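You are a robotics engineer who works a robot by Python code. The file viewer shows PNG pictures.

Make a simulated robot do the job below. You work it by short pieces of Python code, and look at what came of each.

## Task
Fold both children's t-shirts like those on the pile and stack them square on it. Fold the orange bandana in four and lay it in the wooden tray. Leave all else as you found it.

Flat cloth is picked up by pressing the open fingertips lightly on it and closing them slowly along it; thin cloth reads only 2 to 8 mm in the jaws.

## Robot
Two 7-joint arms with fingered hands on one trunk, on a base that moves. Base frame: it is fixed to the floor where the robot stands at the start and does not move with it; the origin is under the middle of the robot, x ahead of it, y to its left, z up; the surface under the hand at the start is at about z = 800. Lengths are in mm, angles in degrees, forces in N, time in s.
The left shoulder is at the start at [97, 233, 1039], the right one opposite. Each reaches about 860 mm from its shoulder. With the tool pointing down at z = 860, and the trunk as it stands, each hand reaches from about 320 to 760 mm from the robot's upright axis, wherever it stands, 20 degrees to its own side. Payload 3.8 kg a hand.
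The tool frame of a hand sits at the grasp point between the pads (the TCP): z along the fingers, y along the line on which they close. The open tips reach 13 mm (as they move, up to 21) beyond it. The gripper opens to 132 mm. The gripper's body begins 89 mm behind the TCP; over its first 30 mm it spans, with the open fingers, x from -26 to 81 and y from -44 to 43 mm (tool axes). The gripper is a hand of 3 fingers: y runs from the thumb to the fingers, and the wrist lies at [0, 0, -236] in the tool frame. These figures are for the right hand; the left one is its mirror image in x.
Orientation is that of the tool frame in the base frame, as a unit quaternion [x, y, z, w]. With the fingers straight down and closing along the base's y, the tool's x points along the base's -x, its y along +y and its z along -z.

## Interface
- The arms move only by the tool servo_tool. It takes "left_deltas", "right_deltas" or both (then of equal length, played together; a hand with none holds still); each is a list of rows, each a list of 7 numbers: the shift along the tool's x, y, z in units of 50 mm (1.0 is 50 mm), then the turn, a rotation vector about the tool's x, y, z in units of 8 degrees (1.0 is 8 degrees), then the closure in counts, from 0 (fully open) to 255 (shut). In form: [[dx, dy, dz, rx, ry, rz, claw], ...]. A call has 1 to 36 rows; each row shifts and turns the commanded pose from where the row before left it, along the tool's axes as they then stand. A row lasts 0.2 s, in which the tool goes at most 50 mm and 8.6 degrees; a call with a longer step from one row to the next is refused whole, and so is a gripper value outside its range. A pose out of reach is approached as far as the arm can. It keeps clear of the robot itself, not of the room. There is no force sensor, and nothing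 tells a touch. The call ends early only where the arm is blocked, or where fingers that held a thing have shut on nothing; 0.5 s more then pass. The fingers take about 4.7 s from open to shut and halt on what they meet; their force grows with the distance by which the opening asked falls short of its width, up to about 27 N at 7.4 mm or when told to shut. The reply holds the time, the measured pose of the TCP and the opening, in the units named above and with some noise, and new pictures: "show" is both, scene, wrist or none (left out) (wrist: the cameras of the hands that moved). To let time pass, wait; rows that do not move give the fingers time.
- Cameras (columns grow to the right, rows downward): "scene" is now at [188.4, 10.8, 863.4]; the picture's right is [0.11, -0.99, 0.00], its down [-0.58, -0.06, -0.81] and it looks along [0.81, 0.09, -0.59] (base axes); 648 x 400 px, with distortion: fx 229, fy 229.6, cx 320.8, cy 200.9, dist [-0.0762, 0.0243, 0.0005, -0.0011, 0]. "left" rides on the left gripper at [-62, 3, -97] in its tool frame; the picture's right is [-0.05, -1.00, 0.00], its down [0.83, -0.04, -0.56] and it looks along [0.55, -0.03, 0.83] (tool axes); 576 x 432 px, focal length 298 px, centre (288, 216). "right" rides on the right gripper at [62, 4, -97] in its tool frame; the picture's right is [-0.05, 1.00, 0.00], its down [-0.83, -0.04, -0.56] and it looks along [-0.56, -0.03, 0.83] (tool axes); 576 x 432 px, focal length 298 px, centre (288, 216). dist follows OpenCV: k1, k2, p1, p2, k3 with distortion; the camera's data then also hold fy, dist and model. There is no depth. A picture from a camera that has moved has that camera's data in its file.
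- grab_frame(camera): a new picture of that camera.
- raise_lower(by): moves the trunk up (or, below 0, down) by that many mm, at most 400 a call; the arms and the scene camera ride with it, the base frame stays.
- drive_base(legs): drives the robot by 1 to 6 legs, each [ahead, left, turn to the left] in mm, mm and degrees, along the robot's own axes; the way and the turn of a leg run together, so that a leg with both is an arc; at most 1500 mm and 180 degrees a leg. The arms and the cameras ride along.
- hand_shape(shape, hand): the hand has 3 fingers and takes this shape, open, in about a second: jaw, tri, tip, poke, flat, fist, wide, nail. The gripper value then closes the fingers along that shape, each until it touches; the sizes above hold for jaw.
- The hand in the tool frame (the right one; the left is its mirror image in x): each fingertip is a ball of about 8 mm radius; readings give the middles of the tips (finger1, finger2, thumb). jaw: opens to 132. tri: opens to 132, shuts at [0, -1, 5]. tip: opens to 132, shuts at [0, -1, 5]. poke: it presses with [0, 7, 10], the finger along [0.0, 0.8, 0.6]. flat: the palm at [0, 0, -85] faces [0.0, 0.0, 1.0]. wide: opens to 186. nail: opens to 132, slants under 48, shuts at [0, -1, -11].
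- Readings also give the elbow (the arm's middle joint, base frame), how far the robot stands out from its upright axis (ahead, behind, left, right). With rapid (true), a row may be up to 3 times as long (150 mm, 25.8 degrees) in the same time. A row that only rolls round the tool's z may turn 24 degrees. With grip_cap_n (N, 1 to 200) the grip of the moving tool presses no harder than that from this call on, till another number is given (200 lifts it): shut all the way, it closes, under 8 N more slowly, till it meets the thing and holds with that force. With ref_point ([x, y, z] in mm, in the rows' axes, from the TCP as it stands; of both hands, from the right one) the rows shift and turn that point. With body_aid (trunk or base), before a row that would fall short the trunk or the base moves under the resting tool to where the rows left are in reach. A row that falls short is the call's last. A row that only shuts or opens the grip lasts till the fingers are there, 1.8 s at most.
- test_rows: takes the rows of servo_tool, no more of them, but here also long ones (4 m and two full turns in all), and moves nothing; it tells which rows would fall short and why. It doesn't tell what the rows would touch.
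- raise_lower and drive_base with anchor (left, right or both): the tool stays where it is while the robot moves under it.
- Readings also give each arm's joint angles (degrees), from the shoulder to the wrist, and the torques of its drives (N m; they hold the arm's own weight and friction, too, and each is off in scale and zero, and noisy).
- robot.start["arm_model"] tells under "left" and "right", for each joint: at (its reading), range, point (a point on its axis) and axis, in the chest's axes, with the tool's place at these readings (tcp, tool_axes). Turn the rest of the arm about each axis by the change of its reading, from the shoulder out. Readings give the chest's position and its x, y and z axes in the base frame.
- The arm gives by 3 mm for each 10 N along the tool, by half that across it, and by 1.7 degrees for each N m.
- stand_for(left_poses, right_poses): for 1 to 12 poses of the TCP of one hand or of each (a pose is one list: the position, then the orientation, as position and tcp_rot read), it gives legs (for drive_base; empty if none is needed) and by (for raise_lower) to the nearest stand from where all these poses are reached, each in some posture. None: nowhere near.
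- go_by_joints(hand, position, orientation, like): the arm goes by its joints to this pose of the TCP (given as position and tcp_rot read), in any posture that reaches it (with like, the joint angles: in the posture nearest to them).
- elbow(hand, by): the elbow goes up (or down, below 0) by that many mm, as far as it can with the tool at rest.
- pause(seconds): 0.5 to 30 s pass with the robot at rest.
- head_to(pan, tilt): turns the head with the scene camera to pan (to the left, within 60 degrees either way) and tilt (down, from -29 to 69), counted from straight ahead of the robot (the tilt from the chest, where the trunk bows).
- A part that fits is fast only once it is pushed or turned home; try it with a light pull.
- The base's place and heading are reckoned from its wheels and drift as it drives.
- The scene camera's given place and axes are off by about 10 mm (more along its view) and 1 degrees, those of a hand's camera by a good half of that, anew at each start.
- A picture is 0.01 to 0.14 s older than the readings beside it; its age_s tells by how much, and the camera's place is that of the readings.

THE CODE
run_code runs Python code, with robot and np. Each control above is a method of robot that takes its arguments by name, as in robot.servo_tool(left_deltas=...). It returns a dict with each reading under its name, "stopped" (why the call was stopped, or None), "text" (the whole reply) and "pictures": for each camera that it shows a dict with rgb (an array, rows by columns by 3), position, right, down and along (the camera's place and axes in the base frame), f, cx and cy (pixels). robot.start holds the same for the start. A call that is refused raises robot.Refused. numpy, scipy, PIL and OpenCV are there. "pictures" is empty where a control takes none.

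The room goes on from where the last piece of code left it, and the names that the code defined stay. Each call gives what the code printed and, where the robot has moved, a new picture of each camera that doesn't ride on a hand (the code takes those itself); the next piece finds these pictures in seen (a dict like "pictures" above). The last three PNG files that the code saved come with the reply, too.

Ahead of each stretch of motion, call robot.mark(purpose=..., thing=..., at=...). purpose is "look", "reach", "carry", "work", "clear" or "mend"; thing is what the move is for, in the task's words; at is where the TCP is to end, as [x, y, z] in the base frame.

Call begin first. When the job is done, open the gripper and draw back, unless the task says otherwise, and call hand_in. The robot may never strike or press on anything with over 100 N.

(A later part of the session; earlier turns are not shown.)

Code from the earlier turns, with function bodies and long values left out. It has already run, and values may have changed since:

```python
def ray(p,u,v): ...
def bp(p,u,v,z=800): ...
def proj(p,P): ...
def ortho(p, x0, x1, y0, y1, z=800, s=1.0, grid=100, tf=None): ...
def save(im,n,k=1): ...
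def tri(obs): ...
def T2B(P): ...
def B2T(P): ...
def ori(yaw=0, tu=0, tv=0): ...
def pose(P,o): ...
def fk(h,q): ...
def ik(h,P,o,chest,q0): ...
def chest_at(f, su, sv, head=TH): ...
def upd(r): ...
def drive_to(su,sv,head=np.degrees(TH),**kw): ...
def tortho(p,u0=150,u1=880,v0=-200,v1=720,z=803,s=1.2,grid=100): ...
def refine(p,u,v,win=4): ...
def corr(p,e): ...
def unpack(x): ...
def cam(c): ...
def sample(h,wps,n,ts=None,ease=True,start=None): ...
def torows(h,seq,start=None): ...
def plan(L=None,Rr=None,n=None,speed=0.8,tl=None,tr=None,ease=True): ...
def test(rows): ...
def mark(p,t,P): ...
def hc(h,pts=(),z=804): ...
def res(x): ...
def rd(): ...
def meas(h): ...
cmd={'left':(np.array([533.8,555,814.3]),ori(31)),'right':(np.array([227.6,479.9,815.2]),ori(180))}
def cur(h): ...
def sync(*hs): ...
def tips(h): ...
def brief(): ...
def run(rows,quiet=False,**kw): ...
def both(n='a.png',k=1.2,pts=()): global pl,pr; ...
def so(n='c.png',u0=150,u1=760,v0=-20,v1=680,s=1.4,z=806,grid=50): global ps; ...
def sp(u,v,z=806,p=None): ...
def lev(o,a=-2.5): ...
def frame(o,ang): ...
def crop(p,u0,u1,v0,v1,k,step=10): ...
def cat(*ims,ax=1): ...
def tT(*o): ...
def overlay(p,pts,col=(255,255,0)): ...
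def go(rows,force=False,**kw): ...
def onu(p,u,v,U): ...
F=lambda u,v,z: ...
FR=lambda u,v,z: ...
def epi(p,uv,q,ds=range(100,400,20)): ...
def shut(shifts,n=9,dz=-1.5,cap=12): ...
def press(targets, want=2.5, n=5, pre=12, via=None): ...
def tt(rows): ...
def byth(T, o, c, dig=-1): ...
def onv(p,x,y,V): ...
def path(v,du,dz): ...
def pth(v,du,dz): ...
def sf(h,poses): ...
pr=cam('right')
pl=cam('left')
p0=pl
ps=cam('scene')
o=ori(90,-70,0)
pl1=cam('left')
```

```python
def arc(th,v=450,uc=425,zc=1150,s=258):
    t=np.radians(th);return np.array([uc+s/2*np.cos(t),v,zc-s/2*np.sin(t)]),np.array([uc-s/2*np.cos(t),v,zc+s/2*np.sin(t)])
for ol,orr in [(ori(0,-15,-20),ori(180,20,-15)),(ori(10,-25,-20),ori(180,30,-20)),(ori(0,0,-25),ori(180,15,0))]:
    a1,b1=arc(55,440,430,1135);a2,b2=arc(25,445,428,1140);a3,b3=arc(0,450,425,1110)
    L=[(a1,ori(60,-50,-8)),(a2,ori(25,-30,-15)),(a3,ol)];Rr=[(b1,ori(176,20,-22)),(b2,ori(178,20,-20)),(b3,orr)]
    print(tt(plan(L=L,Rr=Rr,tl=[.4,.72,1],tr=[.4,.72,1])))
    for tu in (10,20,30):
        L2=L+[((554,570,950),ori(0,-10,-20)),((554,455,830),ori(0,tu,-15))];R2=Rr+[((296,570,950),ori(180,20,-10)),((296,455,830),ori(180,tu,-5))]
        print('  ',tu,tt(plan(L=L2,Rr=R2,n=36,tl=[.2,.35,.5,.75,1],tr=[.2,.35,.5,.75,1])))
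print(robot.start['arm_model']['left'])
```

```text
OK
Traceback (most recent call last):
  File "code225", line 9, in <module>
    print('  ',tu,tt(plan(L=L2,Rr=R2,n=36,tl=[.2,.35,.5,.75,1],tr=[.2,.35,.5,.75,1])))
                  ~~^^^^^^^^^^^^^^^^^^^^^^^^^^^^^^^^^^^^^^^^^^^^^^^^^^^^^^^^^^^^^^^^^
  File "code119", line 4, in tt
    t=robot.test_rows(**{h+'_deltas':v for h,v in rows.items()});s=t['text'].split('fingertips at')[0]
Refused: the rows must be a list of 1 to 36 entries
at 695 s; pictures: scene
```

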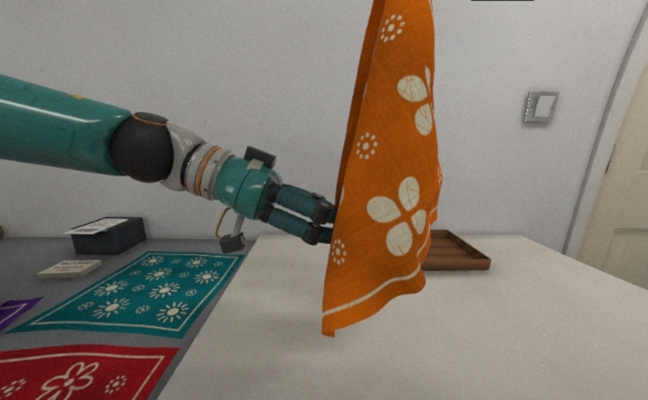

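```python
def tw(L=None,Rr=None,k=3):
    # coarse reach test along waypoints
    rows={}
    for h,W in (('left',L),('right',Rr)):
        if not W: continue
        n=len(W);seq=sample(h,W,min(36,n*k),[(i+1)/n for i in range(n)],False)[0]
        rows[h]=torows(h,seq)
    return tt(rows)
for ol,orr in [(ori(0,-15,-20),ori(180,20,-15)),(ori(0,0,-25),ori(180,15,0))]:
    a1,b1=arc(55,440,430,1135);a2,b2=arc(25,445,428,1140);a3,b3=arc(0,450,425,1110)
    L=[(a1,ori(60,-50,-8)),(a2,ori(25,-30,-15)),(a3,ol)];Rr=[(b1,ori(176,20,-22)),(b2,ori(178,20,-20)),(b3,orr)]
    print(tw(L,Rr))
    for tu in (10,20,30):
        L2=L+[((554,570,950),ori(0,-10,-20)),((554,455,830),ori(0,tu,-15))];R2=Rr+[((296,570,950),ori(180,20,-10)),((296,455,830),ori(180,tu,-5))]
        print('  ',tu,tw(L2,R2))
```

```text
OK
   10 OK
   20 OK
   30 OK
OK
   10 OK
   20 OK
   30 OK
at 695 s; pictures: scene
```

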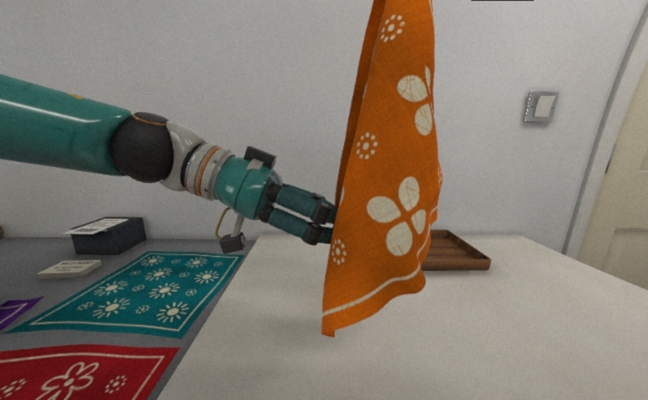

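```python
a1,b1=arc(55,430,430,1135,256);a2,b2=arc(25,415,428,1140,254);a3,b3=arc(0,400,425,1115,254)
mark('work','orange bandana',a3)
L=[(a1,ori(60,-50,-8)),(a2,ori(25,-28,-12)),(a3,ori(0,-8,-15))];Rr=[(b1,ori(176,18,-22)),(b2,ori(178,14,-20)),(b3,ori(180,10,-15))]
rows=plan(L=L,Rr=Rr,tl=[.4,.72,1],tr=[.4,.72,1],speed=0.9);print(len(rows['left']))
go(rows)
upd(robot.head_to(pan=0,tilt=38))
both('a.png')
```

```text
22
left [ 552.3  400.4 1114.8] off [ 0.3  0.4 -0.2] 0.4 gap 1.8 q [129.  27. -96.  63. -64.  72. -30.]
right [ 297.6  399.9 1114.3] off [-0.4 -0.1 -0.7] 0.2 gap 0.0 q [125.  68. -74. 138. -71.  76.   9.]
base [ -9. 479.] -20.8 stopped None t 699.8
at 701 s; pictures: scene, a.png
```

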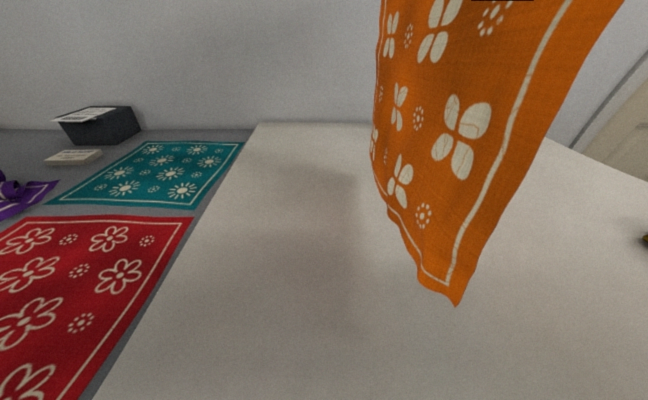

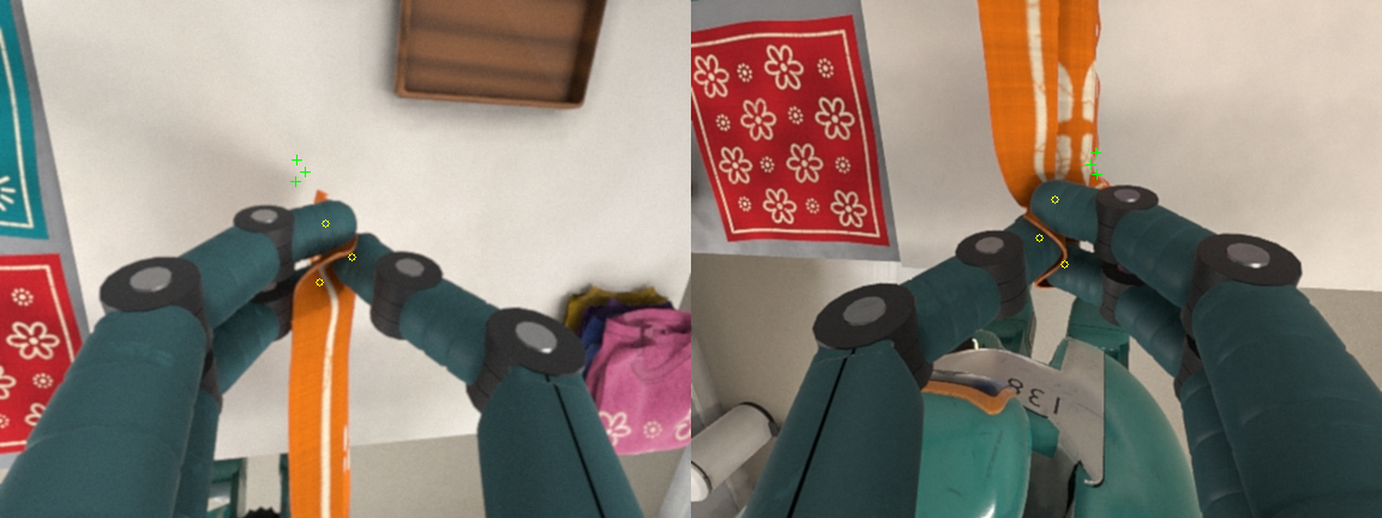

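```python
ps=cam('scene')
print('cam',np.round(B2T(ps['position'])))
print(onu(ps,456,306,290),onv(ps,456,306,400),onv(ps,456,306,390))
print('left far corner',onv(pl,267,159,400), sp(267,159,840,pl))
print([ (x,y) for x,y in epi(pl,(267,159),ps,range(360,420,10))])
print([ (x,y) for x,y in epi(ps,(456,306),pr,range(280,420,20))])
save(cat(crop(ps,340,520,120,320,4),crop(pr,230,400,60,260,4)),'a.png')
```

```text
cam [ 190.  481. 1034.]
[290. 353. 836.] [253.1 400.  909.4] [260.8 390.  894. ]
left far corner [ 565.5  400.  1044. ] [536.5 381.  840. ]
[(array([541., 384., 872.]), array([376., 149.])), (array([540., 383., 862.]), array([376., 155.])), (array([538., 382., 852.]), array([375., 160.])), (array([537., 381., 842.]), array([375., 166.])), (array([535., 380., 833.]), array([375., 171.])), (array([534., 379., 823.]), array([375., 176.]))]
[(array([299., 341., 818.]), array([383., 137.])), (array([307., 331., 802.]), array([391., 130.])), (array([315., 321., 787.]), array([398., 123.])), (array([322., 311., 771.]), array([404., 117.])), (array([330., 301., 756.]), array([411., 111.])), (array([338., 291., 740.]), array([417., 105.])), (array([346., 281., 725.]), array([422., 100.]))]
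at 701 s; pictures: a.png
```

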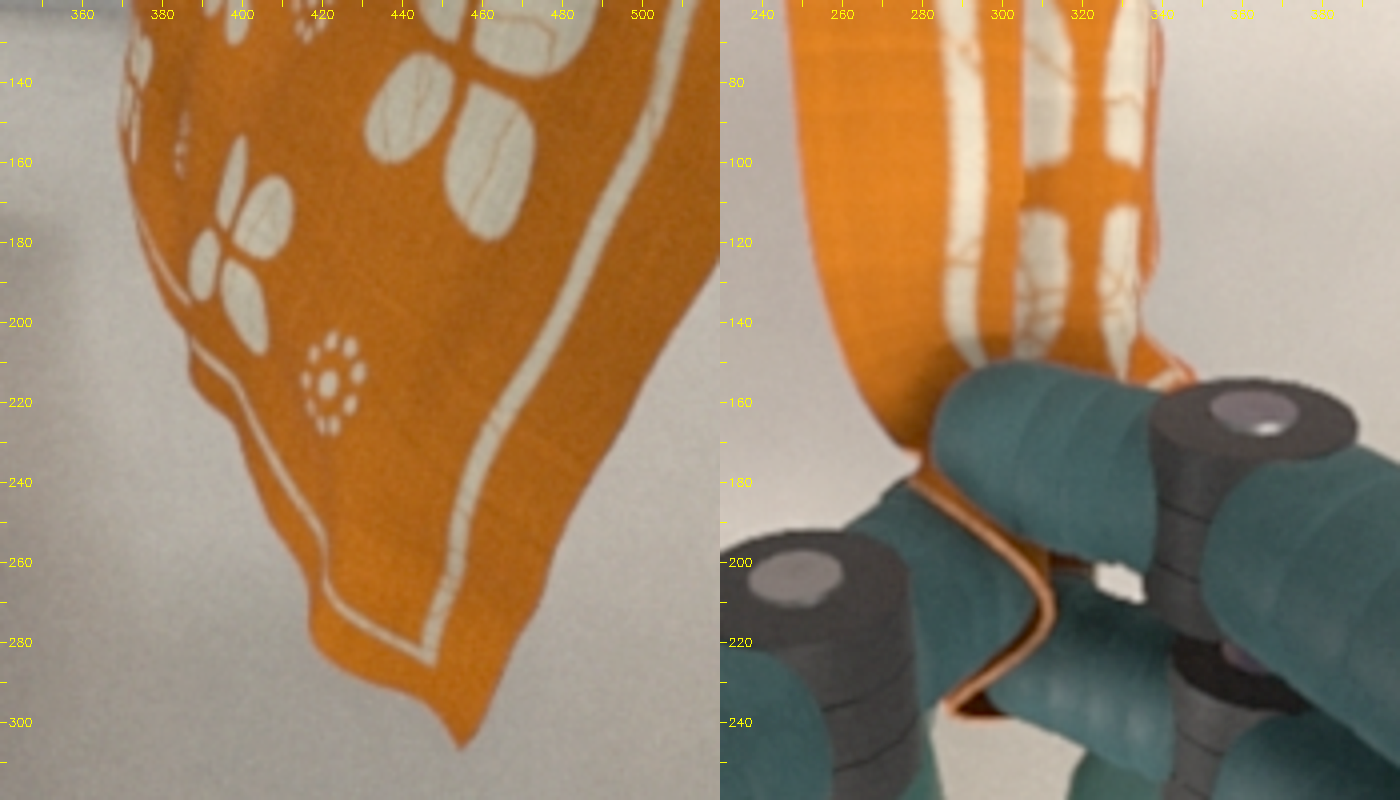

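```python
def pair(v,z,s=258,uc=425): return np.array([uc+s/2,v,z]),np.array([uc-s/2,v,z])
W=[(435,1075),(505,1010),(575,950)]
L=[(pair(*w)[0],o) for w,o in zip(W,[ori(0,-8,-12),ori(0,-5,-10),ori(0,0,-8)])]
Rr=[(pair(*w)[1],o) for w,o in zip(W,[ori(180,10,-14),ori(180,10,-12),ori(180,12,-10)])]
mark('work','orange bandana',L[-1][0])
go(plan(L=L,Rr=Rr,n=14,tl=[.25,.62,1],tr=[.25,.62,1]))
both('a.png');so(u0=200,u1=650,v0=300,v1=680,s=2,z=804)
```

```text
left [554.2 576.2 950.6] off [0.2 1.2 0.6] 0.3 gap 0.0 q [ 115.   43. -107.   82.  -72.   63.  -34.]
right [295.1 575.3 949.5] off [-0.9  0.3 -0.5] 0.3 gap 0.0 q [114.  27. -88. 120. -98.  66.  30.]
base [ -9. 479.] -20.8 stopped None t 704.3
at 705 s; pictures: scene, a.png, c.png
```

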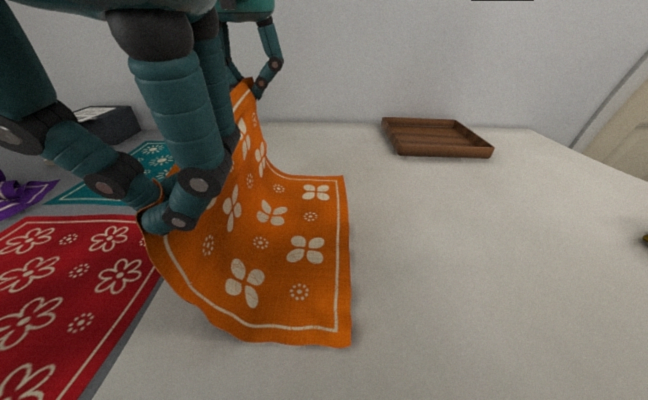

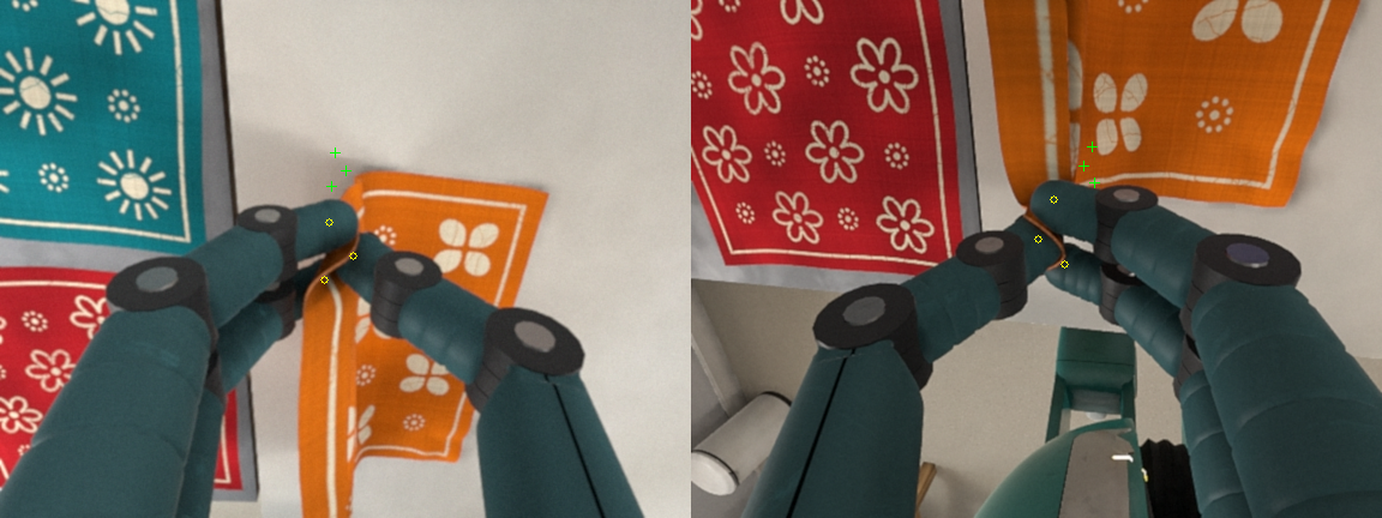

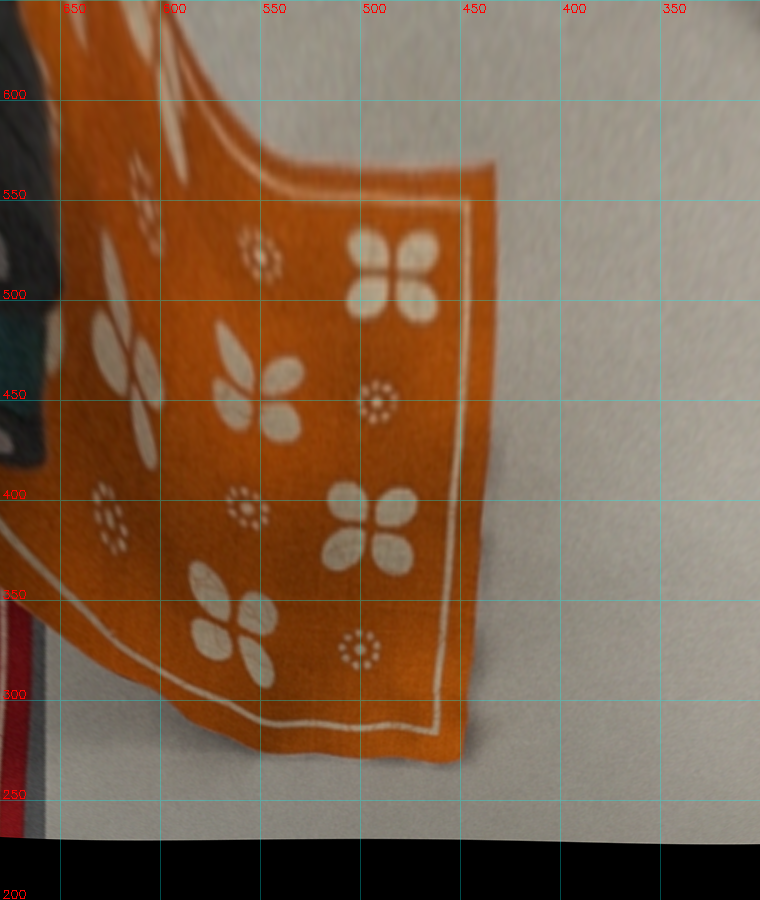

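```python
print('far',tT((pl,456.7,160),(ps,344,176)),sp(456.7,160,804,pl))
print('near',tT((pr,498,172),(ps,351,347),(pl,381,384)),sp(498,172,804,pr),sp(381,384,804,pl))
save(cat(tortho(pl,230,620,380,640,z=805,s=2,grid=50),tortho(pr,230,620,380,640,z=805,s=2,grid=50)),'a.png')
save(crop(ps,120,380,60,360,4),'b.png')
```

```text
far (array([548.4, 431. , 814.6]), [array([-2.,  0.]), array([ 0.7, -0.4])]) [546.1 422.9 804. ]
near (array([269.6, 448.6, 813.4]), [array([5.8, 6.7]), array([ 1.4, -4.7]), array([-5. , -3.5])]) [272.  449.6 804. ] [250.2 436.  804. ]
at 705 s; pictures: a.png, b.png
```

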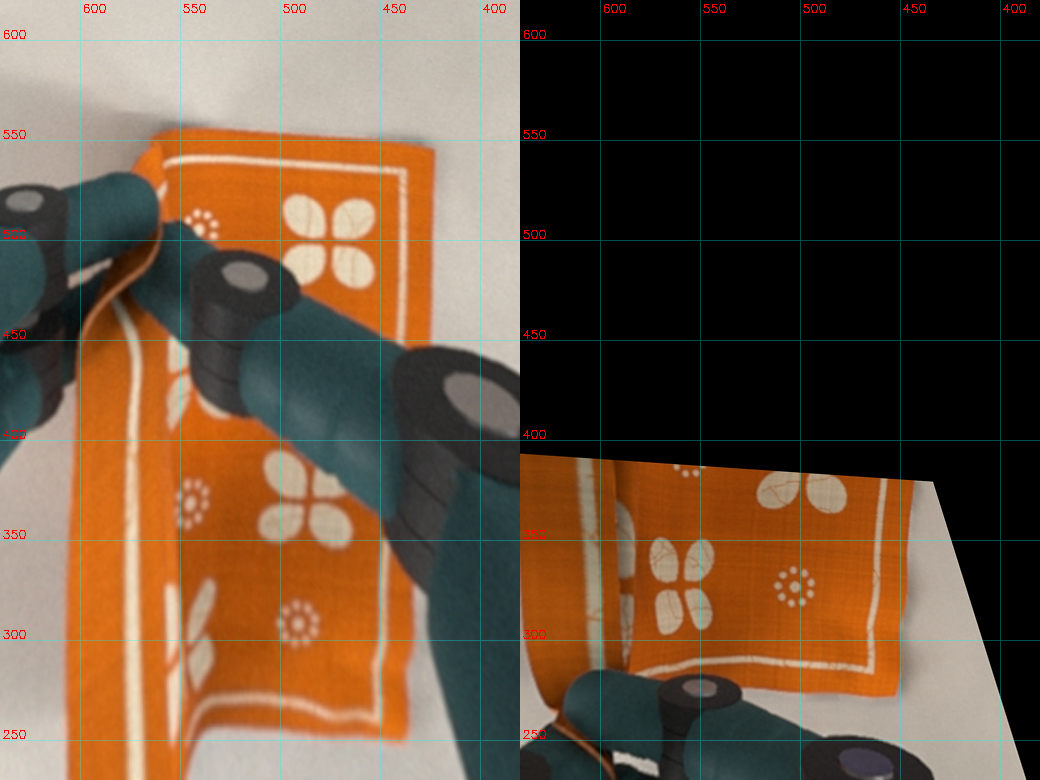

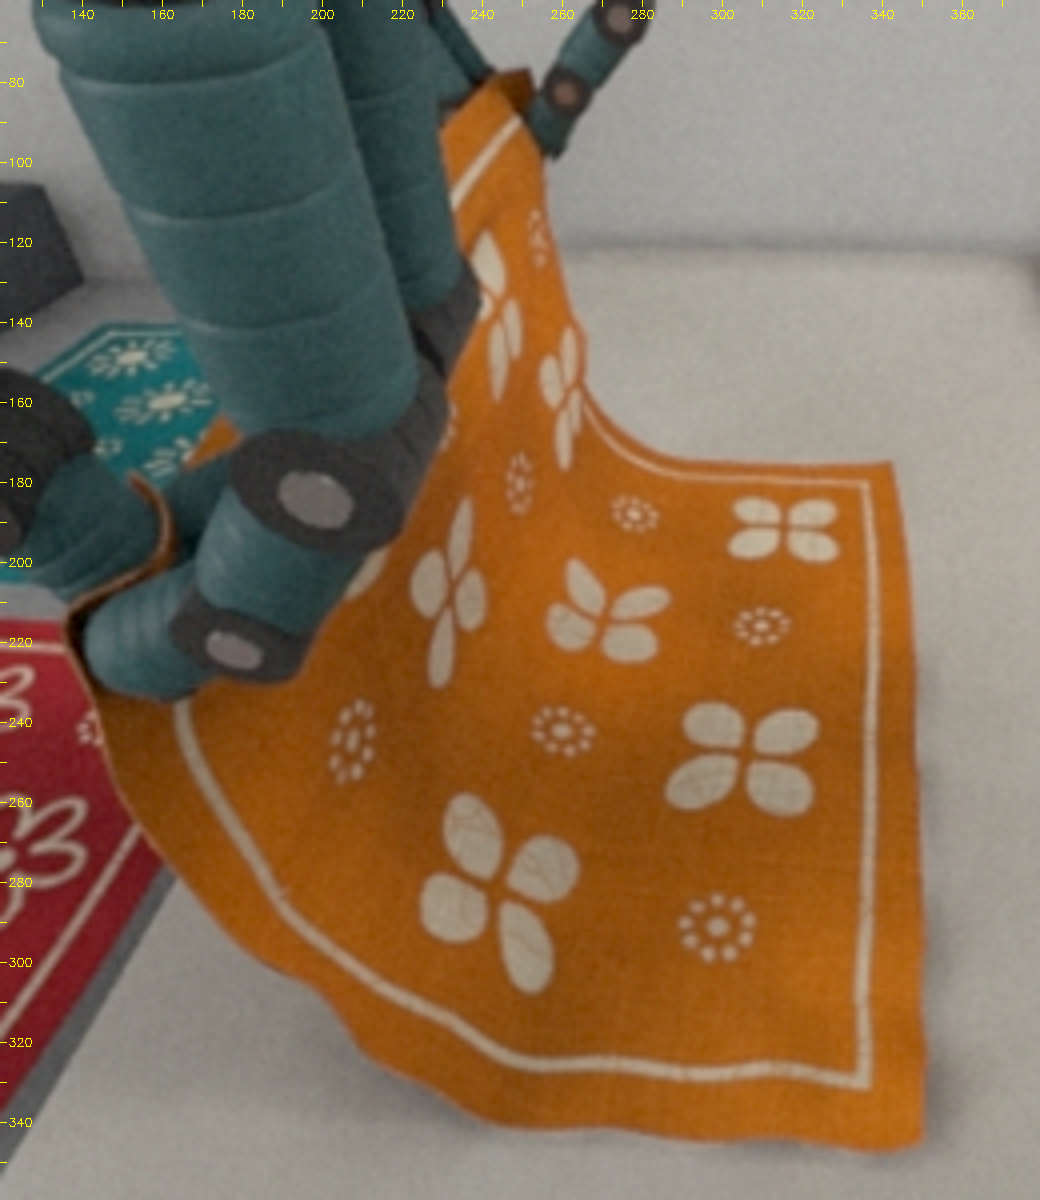

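```python
L=[((549,540,925),ori(3,8,-8)),((542,485,890),ori(3,20,-6)),((538,449,842),ori(3,28,-5))]
Rr=[((292,550,925),ori(183,18,-10)),((285,502,890),ori(183,25,-8)),((281,467,842),ori(183,30,-6))]
mark('work','orange bandana',L[-1][0])
go(plan(L=L,Rr=Rr,n=12,tl=[.27,.65,1],tr=[.27,.65,1]))
both('a.png');so(u0=200,u1=650,v0=300,v1=680,s=2,z=808)
```

```text
NOT RUN: left hand would fall short: row 12 (row 12: the arm is stretched; short by 8.0 mm and 1.0 degrees; the last pose is in reach with the trunk moved by -100.0 mm; with body_aid the robot looks for a place from which the rows are in reach)
left 
Traceback (most recent call last):
  File "code231", line 4, in <module>
    go(plan(L=L,Rr=Rr,n=12,tl=[.27,.65,1],tr=[.27,.65,1]))
    ~~^^^^^^^^^^^^^^^^^^^^^^^^^^^^^^^^^^^^^^^^^^^^^^^^^^^^
  File "code41", line 7, in go
    print('NOT RUN:',t['text'].split('fingertips at')[0][:600]);raise SystemExit
                                                                ^^^^^^^^^^^^^^^^
SystemExit
at 705 s; pictures: scene
```

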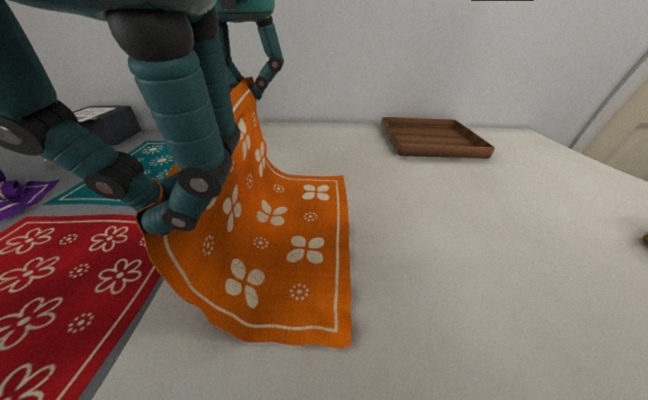

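```python
L=[((549,540,925),ori(3,8,-10)),((542,485,890),ori(3,16,-12)),((538,449,842),ori(3,23,-14))]
Rr=[((292,550,925),ori(183,18,-10)),((285,502,890),ori(183,25,-8)),((281,467,842),ori(183,30,-6))]
print(tw(L+[((538,440,822),None),((538,400,850),None)],Rr+[((281,458,822),None),((281,420,850),None)]))
mark('work','orange bandana',L[-1][0])
go(plan(L=L,Rr=Rr,n=12,tl=[.27,.65,1],tr=[.27,.65,1]))
both('a.png');so(u0=200,u1=650,v0=300,v1=680,s=2,z=808)
```

```text
OK
left [537.7 449.7 841.9] off [-0.3  0.7 -0.1] 0.3 gap 0.0 q [ 109.    1. -115.   48.  -80.   76.  -19.]
right [279.9 465.4 840.9] off [-1.1 -1.6 -1.1] 0.2 gap 0.0 q [  88.   53. -101.  136. -136.   43.   26.]
base [ -9. 479.] -20.8 stopped None t 707.5
at 707 s; pictures: scene, a.png, c.png
```

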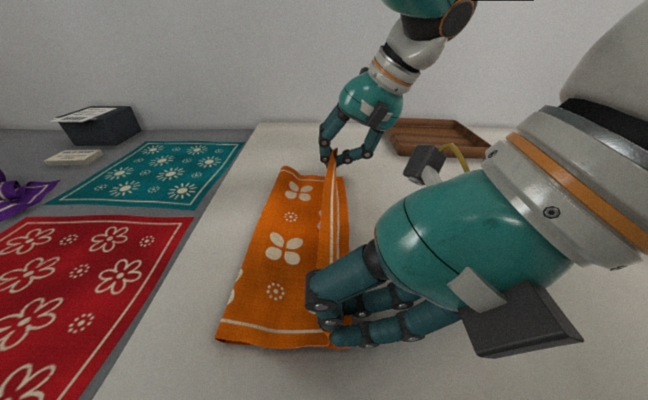

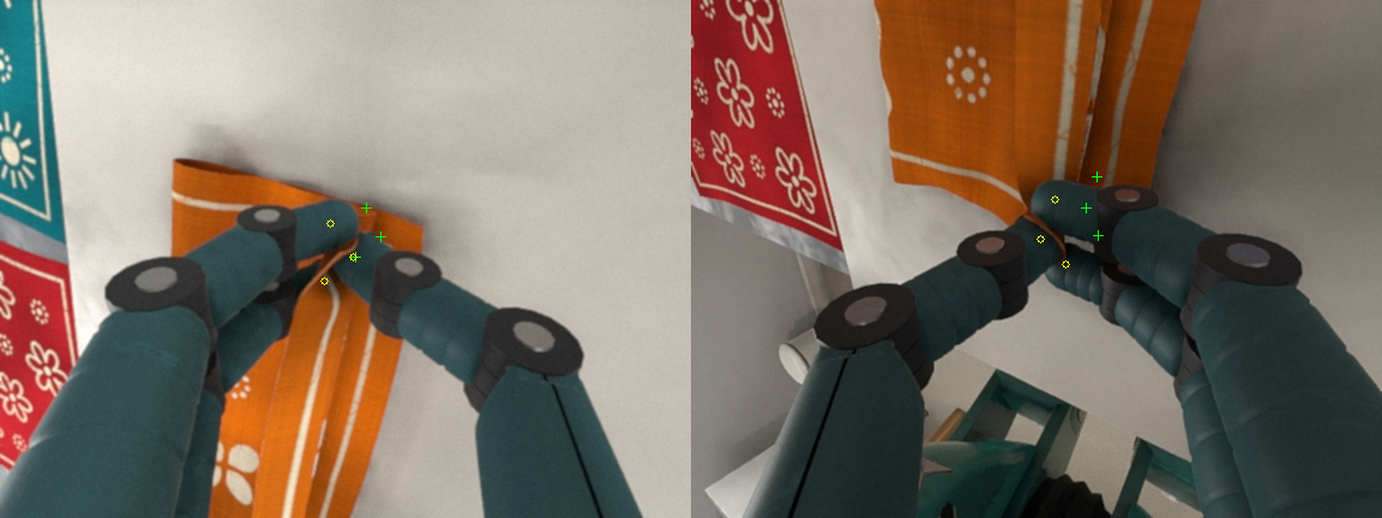

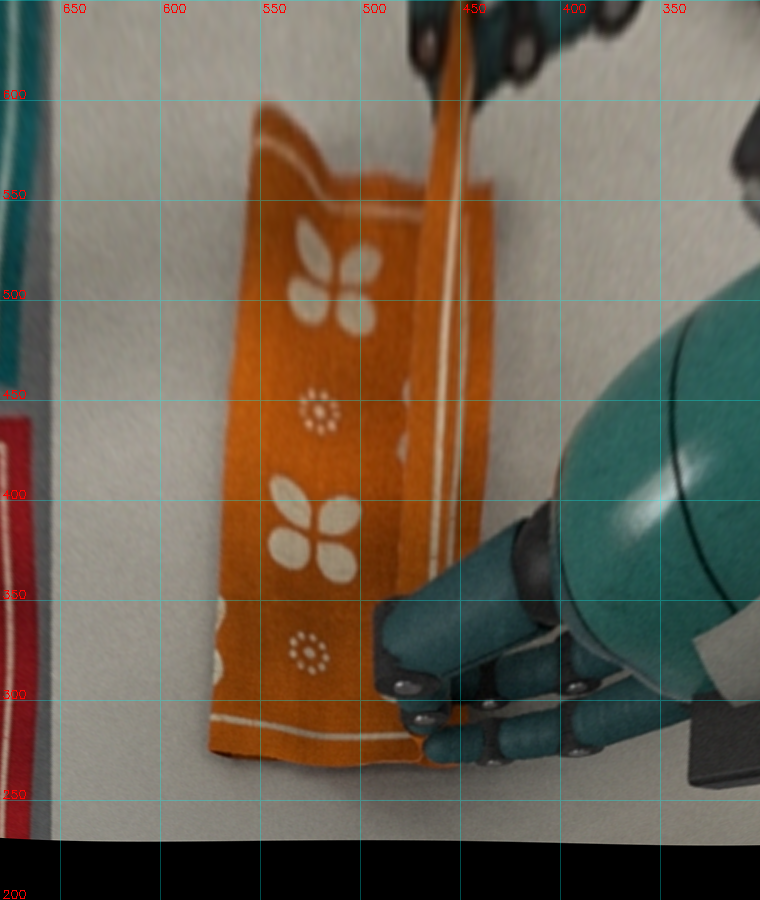

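```python
def pr2(v,z): return np.array([538+(v-449)*0.065,v,z]),np.array([281+(v-449)*0.065,v+17,z])
W=[(485,895),(545,932),(598,925)]
L=[(pr2(*w)[0],o) for w,o in zip(W,[ori(3,16,-12),ori(3,6,-10),ori(3,0,-8)])]
Rr=[(pr2(*w)[1],o) for w,o in zip(W,[ori(183,25,-8),ori(183,16,-10),ori(183,12,-10)])]
mark('mend','orange bandana',L[-1][0])
go(plan(L=L,Rr=Rr,n=12))
both('a.png');so(u0=200,u1=650,v0=300,v1=680,s=2,z=808)
```

```text
left [548.1 599.  924.9] off [ 0.4  1.  -0.1] 0.5 gap 0.0 q [ 114.   45. -109.   84.  -75.   60.  -30.]
right [288.9 614.6 924. ] off [-1.8 -0.4 -1. ] 0.3 gap 0.0 q [ 114.   19.  -90.  113. -100.   64.   29.]
base [ -9. 479.] -20.8 stopped None t 710.4
at 711 s; pictures: scene, a.png, c.png
```

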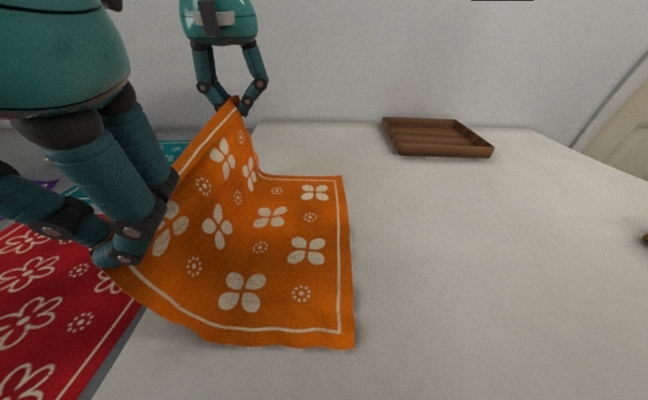

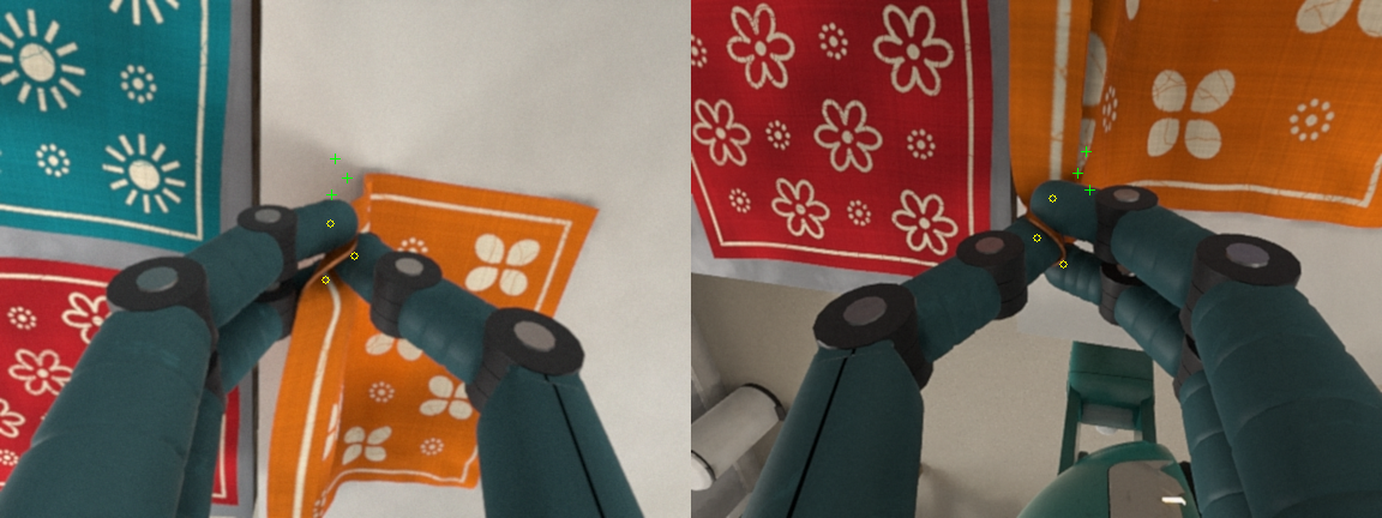

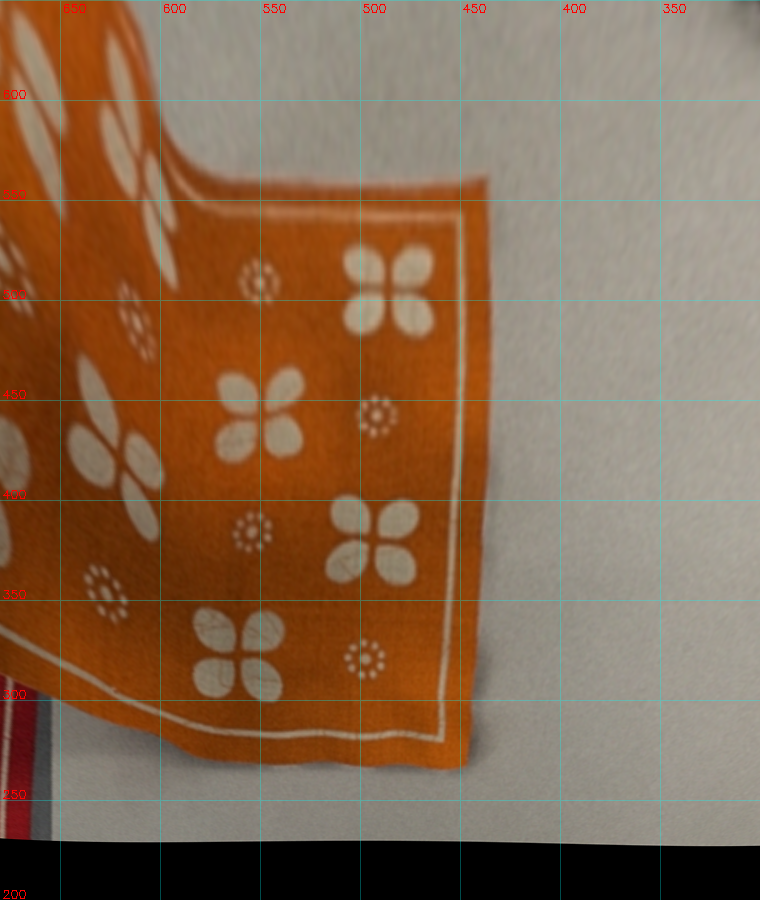

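```python
def pr2(v,z): return np.array([538+(v-449)*0.045,v,z]),np.array([281+(v-449)*0.045,v+12,z])
W=[(592,911),(555,912),(505,896),(468,864),(452,838)]
L=[(pr2(*w)[0],o) for w,o in zip(W,[ori(3,2,-8),ori(3,8,-10),ori(3,15,-12),ori(3,20,-13),ori(3,23,-14)])]
Rr=[(pr2(*w)[1],o) for w,o in zip(W,[ori(183,12,-10),ori(183,16,-10),ori(183,22,-8),ori(183,27,-7),ori(183,30,-6)])]
mark('work','orange bandana',L[-1][0])
ts=[.12,.33,.6,.84,1]
go(plan(L=L,Rr=Rr,n=13,tl=ts,tr=ts))
both('a.png');so(u0=200,u1=650,v0=300,v1=680,s=2,z=808)
```

```text
left [537.9 451.9 837.7] off [-0.3 -0.1 -0.3] 0.2 gap 0.0 q [ 109.    1. -116.   48.  -80.   75.  -19.]
right [280.1 462.  837.2] off [-1.  -2.  -0.8] 0.2 gap 0.0 q [  89.   53. -103.  136. -137.   42.   27.]
base [ -9. 479.] -20.8 stopped None t 713.7
at 714 s; pictures: scene, a.png, c.png
```

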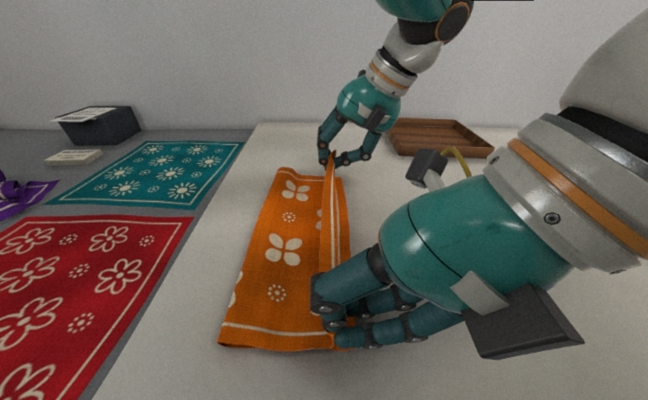

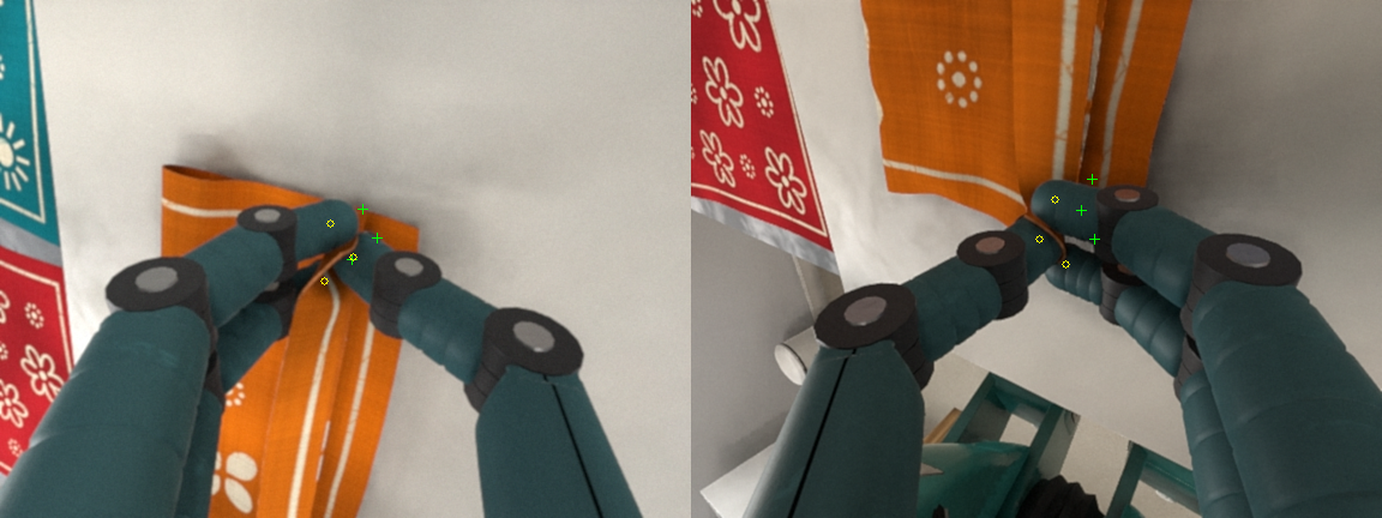

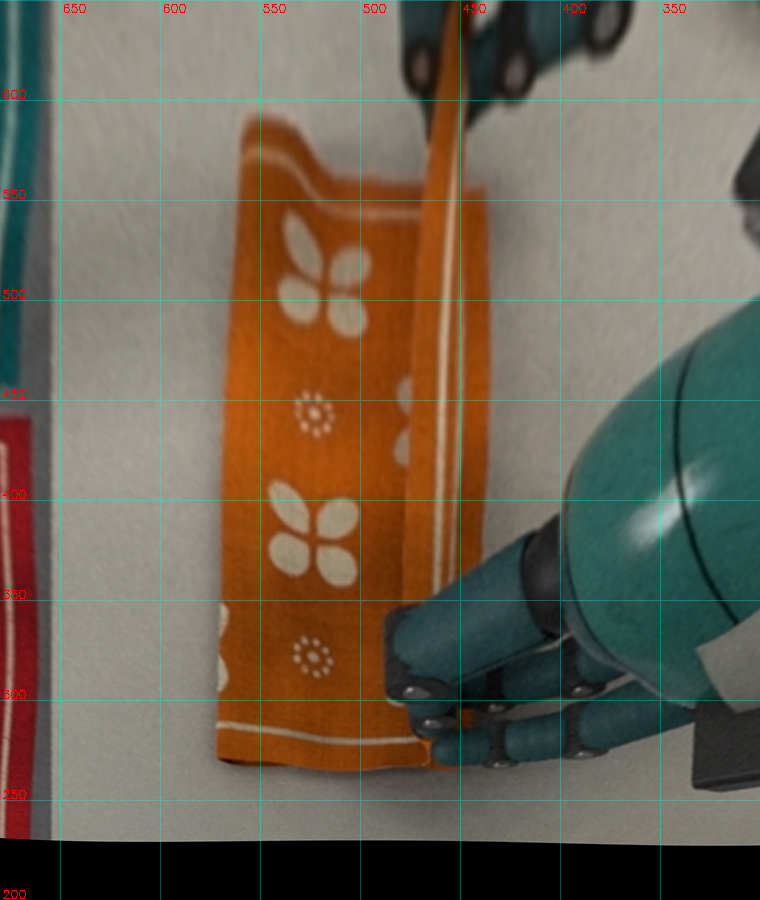

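```python
L=[((538,458,822),ori(3,25,-16))];Rr=[((281,469,824),ori(183,32,-4))]
mark('work','orange bandana',L[-1][0])
go(plan(L=L,Rr=Rr,n=5))
both('a.png');so(u0=200,u1=650,v0=300,v1=680,s=2,z=808)
```

```text
left [538.3 458.1 822.2] off [0.3 0.1 0.2] 0.3 gap 0.0 q [ 108.   -0. -118.   48.  -82.   74.  -16.]
right [280.6 467.8 823. ] off [-0.4 -1.2 -1. ] 0.4 gap 0.0 q [  87.   52. -104.  133. -137.   38.   25.]
base [ -9. 479.] -20.8 stopped None t 715.2
at 715 s; pictures: scene, a.png, c.png
```

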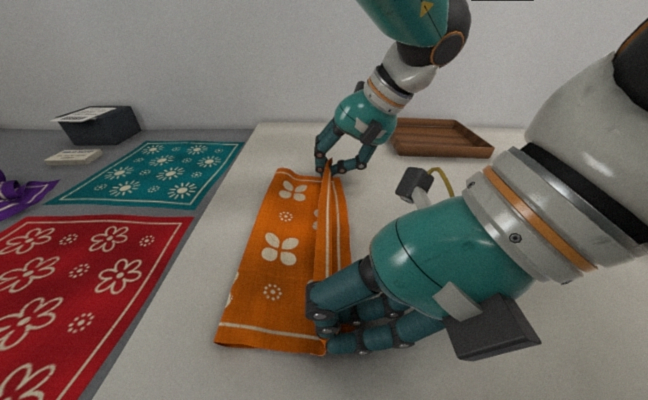

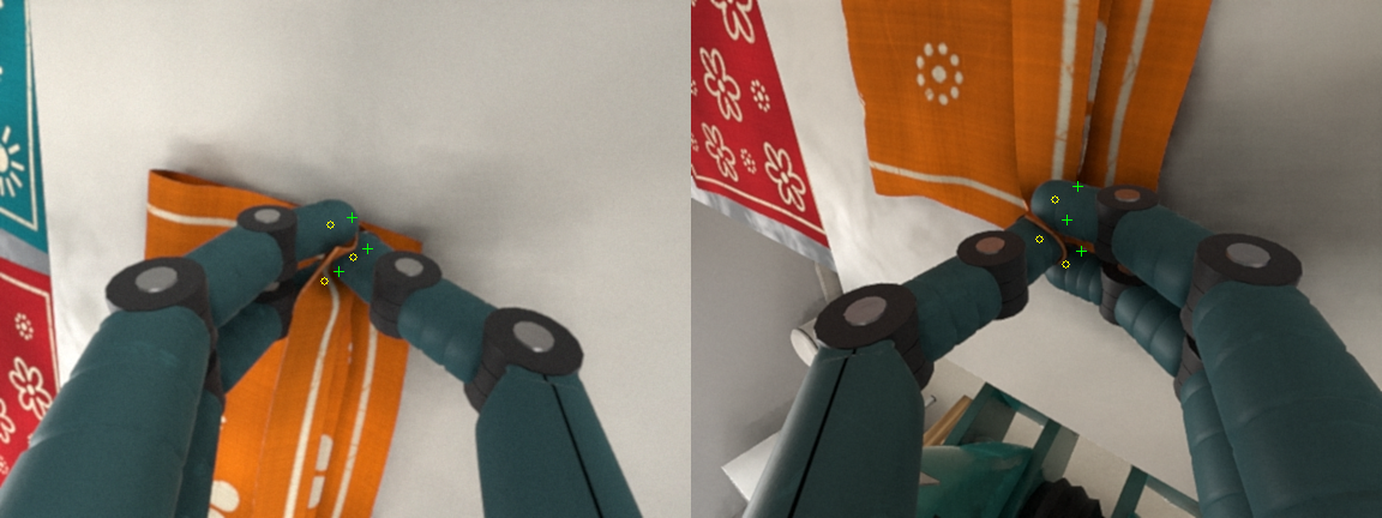

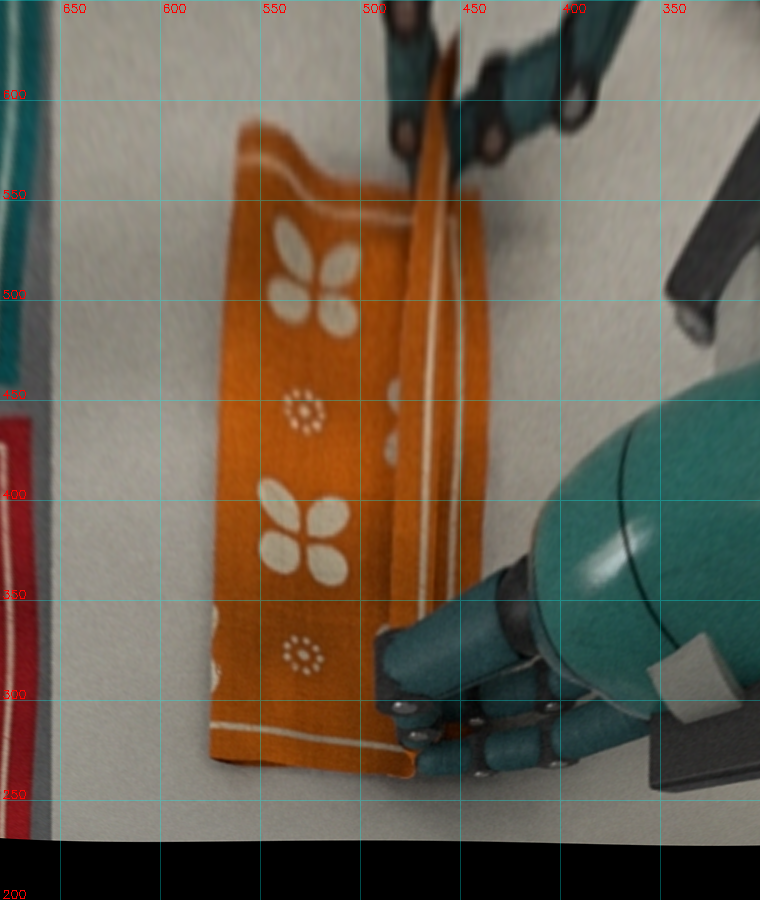

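```python
L=[((539,490,824),None)];Rr=[((282,501,826),None)]
mark('work','orange bandana',L[-1][0])
go(plan(L=L,Rr=Rr,n=5))
both('a.png');so(u0=200,u1=650,v0=300,v1=680,s=2,z=808)
```

```text
left [539.6 490.1 824.2] off [0.6 0.1 0.2] 0.2 gap 0.0 q [ 109.    6. -119.   58.  -83.   72.  -13.]
right [281.4 499.3 825.3] off [-0.6 -1.7 -0.7] 0.4 gap 0.0 q [  88.   46. -102.  131. -136.   40.   28.]
base [ -9. 479.] -20.8 stopped None t 716.6
at 717 s; pictures: scene, a.png, c.png
```

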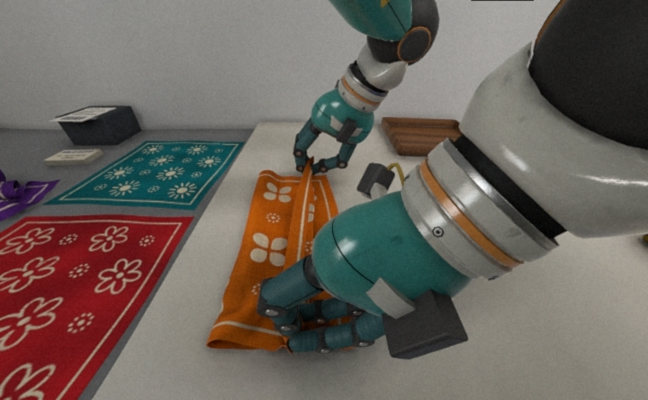

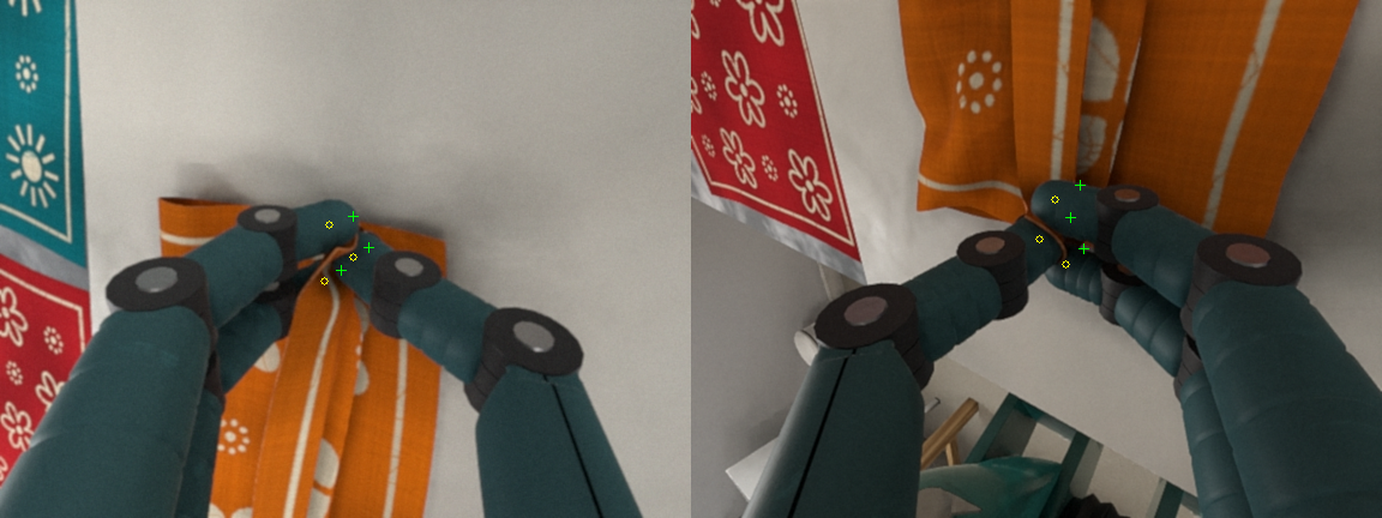

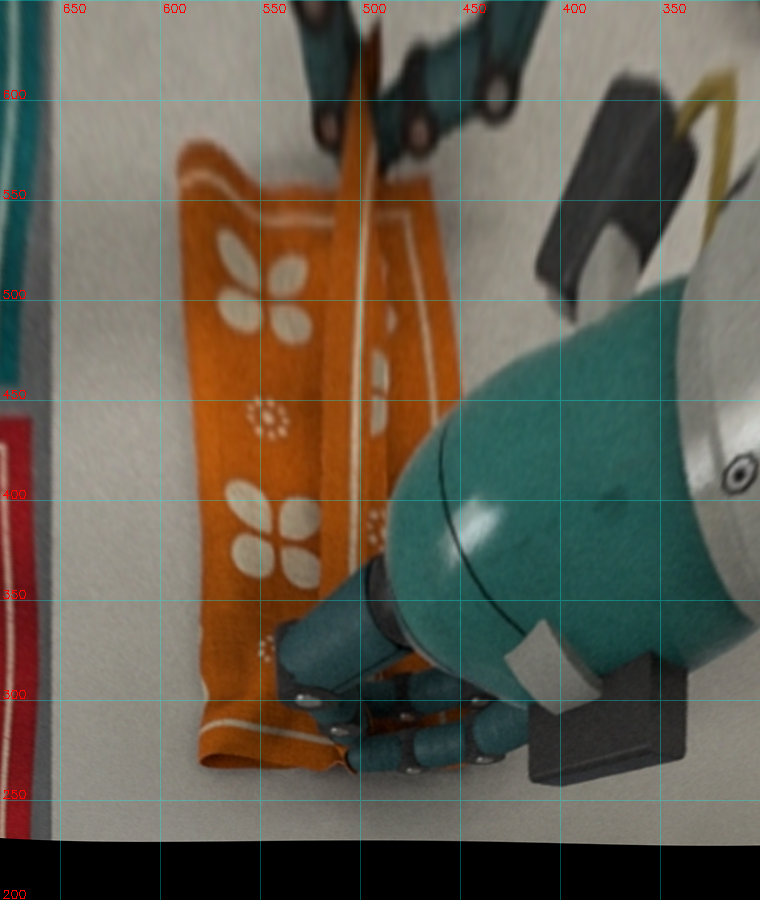

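```python
L=[((537,520,875),ori(2,16,-12)),((535,572,920),ori(0,8,-10)),((532,622,920),ori(-2,2,-8))]
Rr=[((280,522,875),ori(182,25,-8)),((278,565,920),ori(180,17,-10)),((275,608,920),ori(178,12,-10))]
mark('mend','orange bandana',L[-1][0])
go(plan(L=L,Rr=Rr,n=11))
both('a.png');so(u0=200,u1=650,v0=300,v1=680,s=2,z=808)
```

```text
left [532.8 622.5 920.2] off [0.8 0.5 0.2] 0.5 gap 0.0 q [ 115.   48. -112.   90.  -76.   59.  -34.]
right [273.1 607.5 919.3] off [-1.9 -0.5 -0.7] 0.5 gap 0.0 q [ 112.   19.  -89.  116. -103.   66.   37.]
base [ -9. 479.] -20.8 stopped None t 719.4
at 719 s; pictures: scene, a.png, c.png
```

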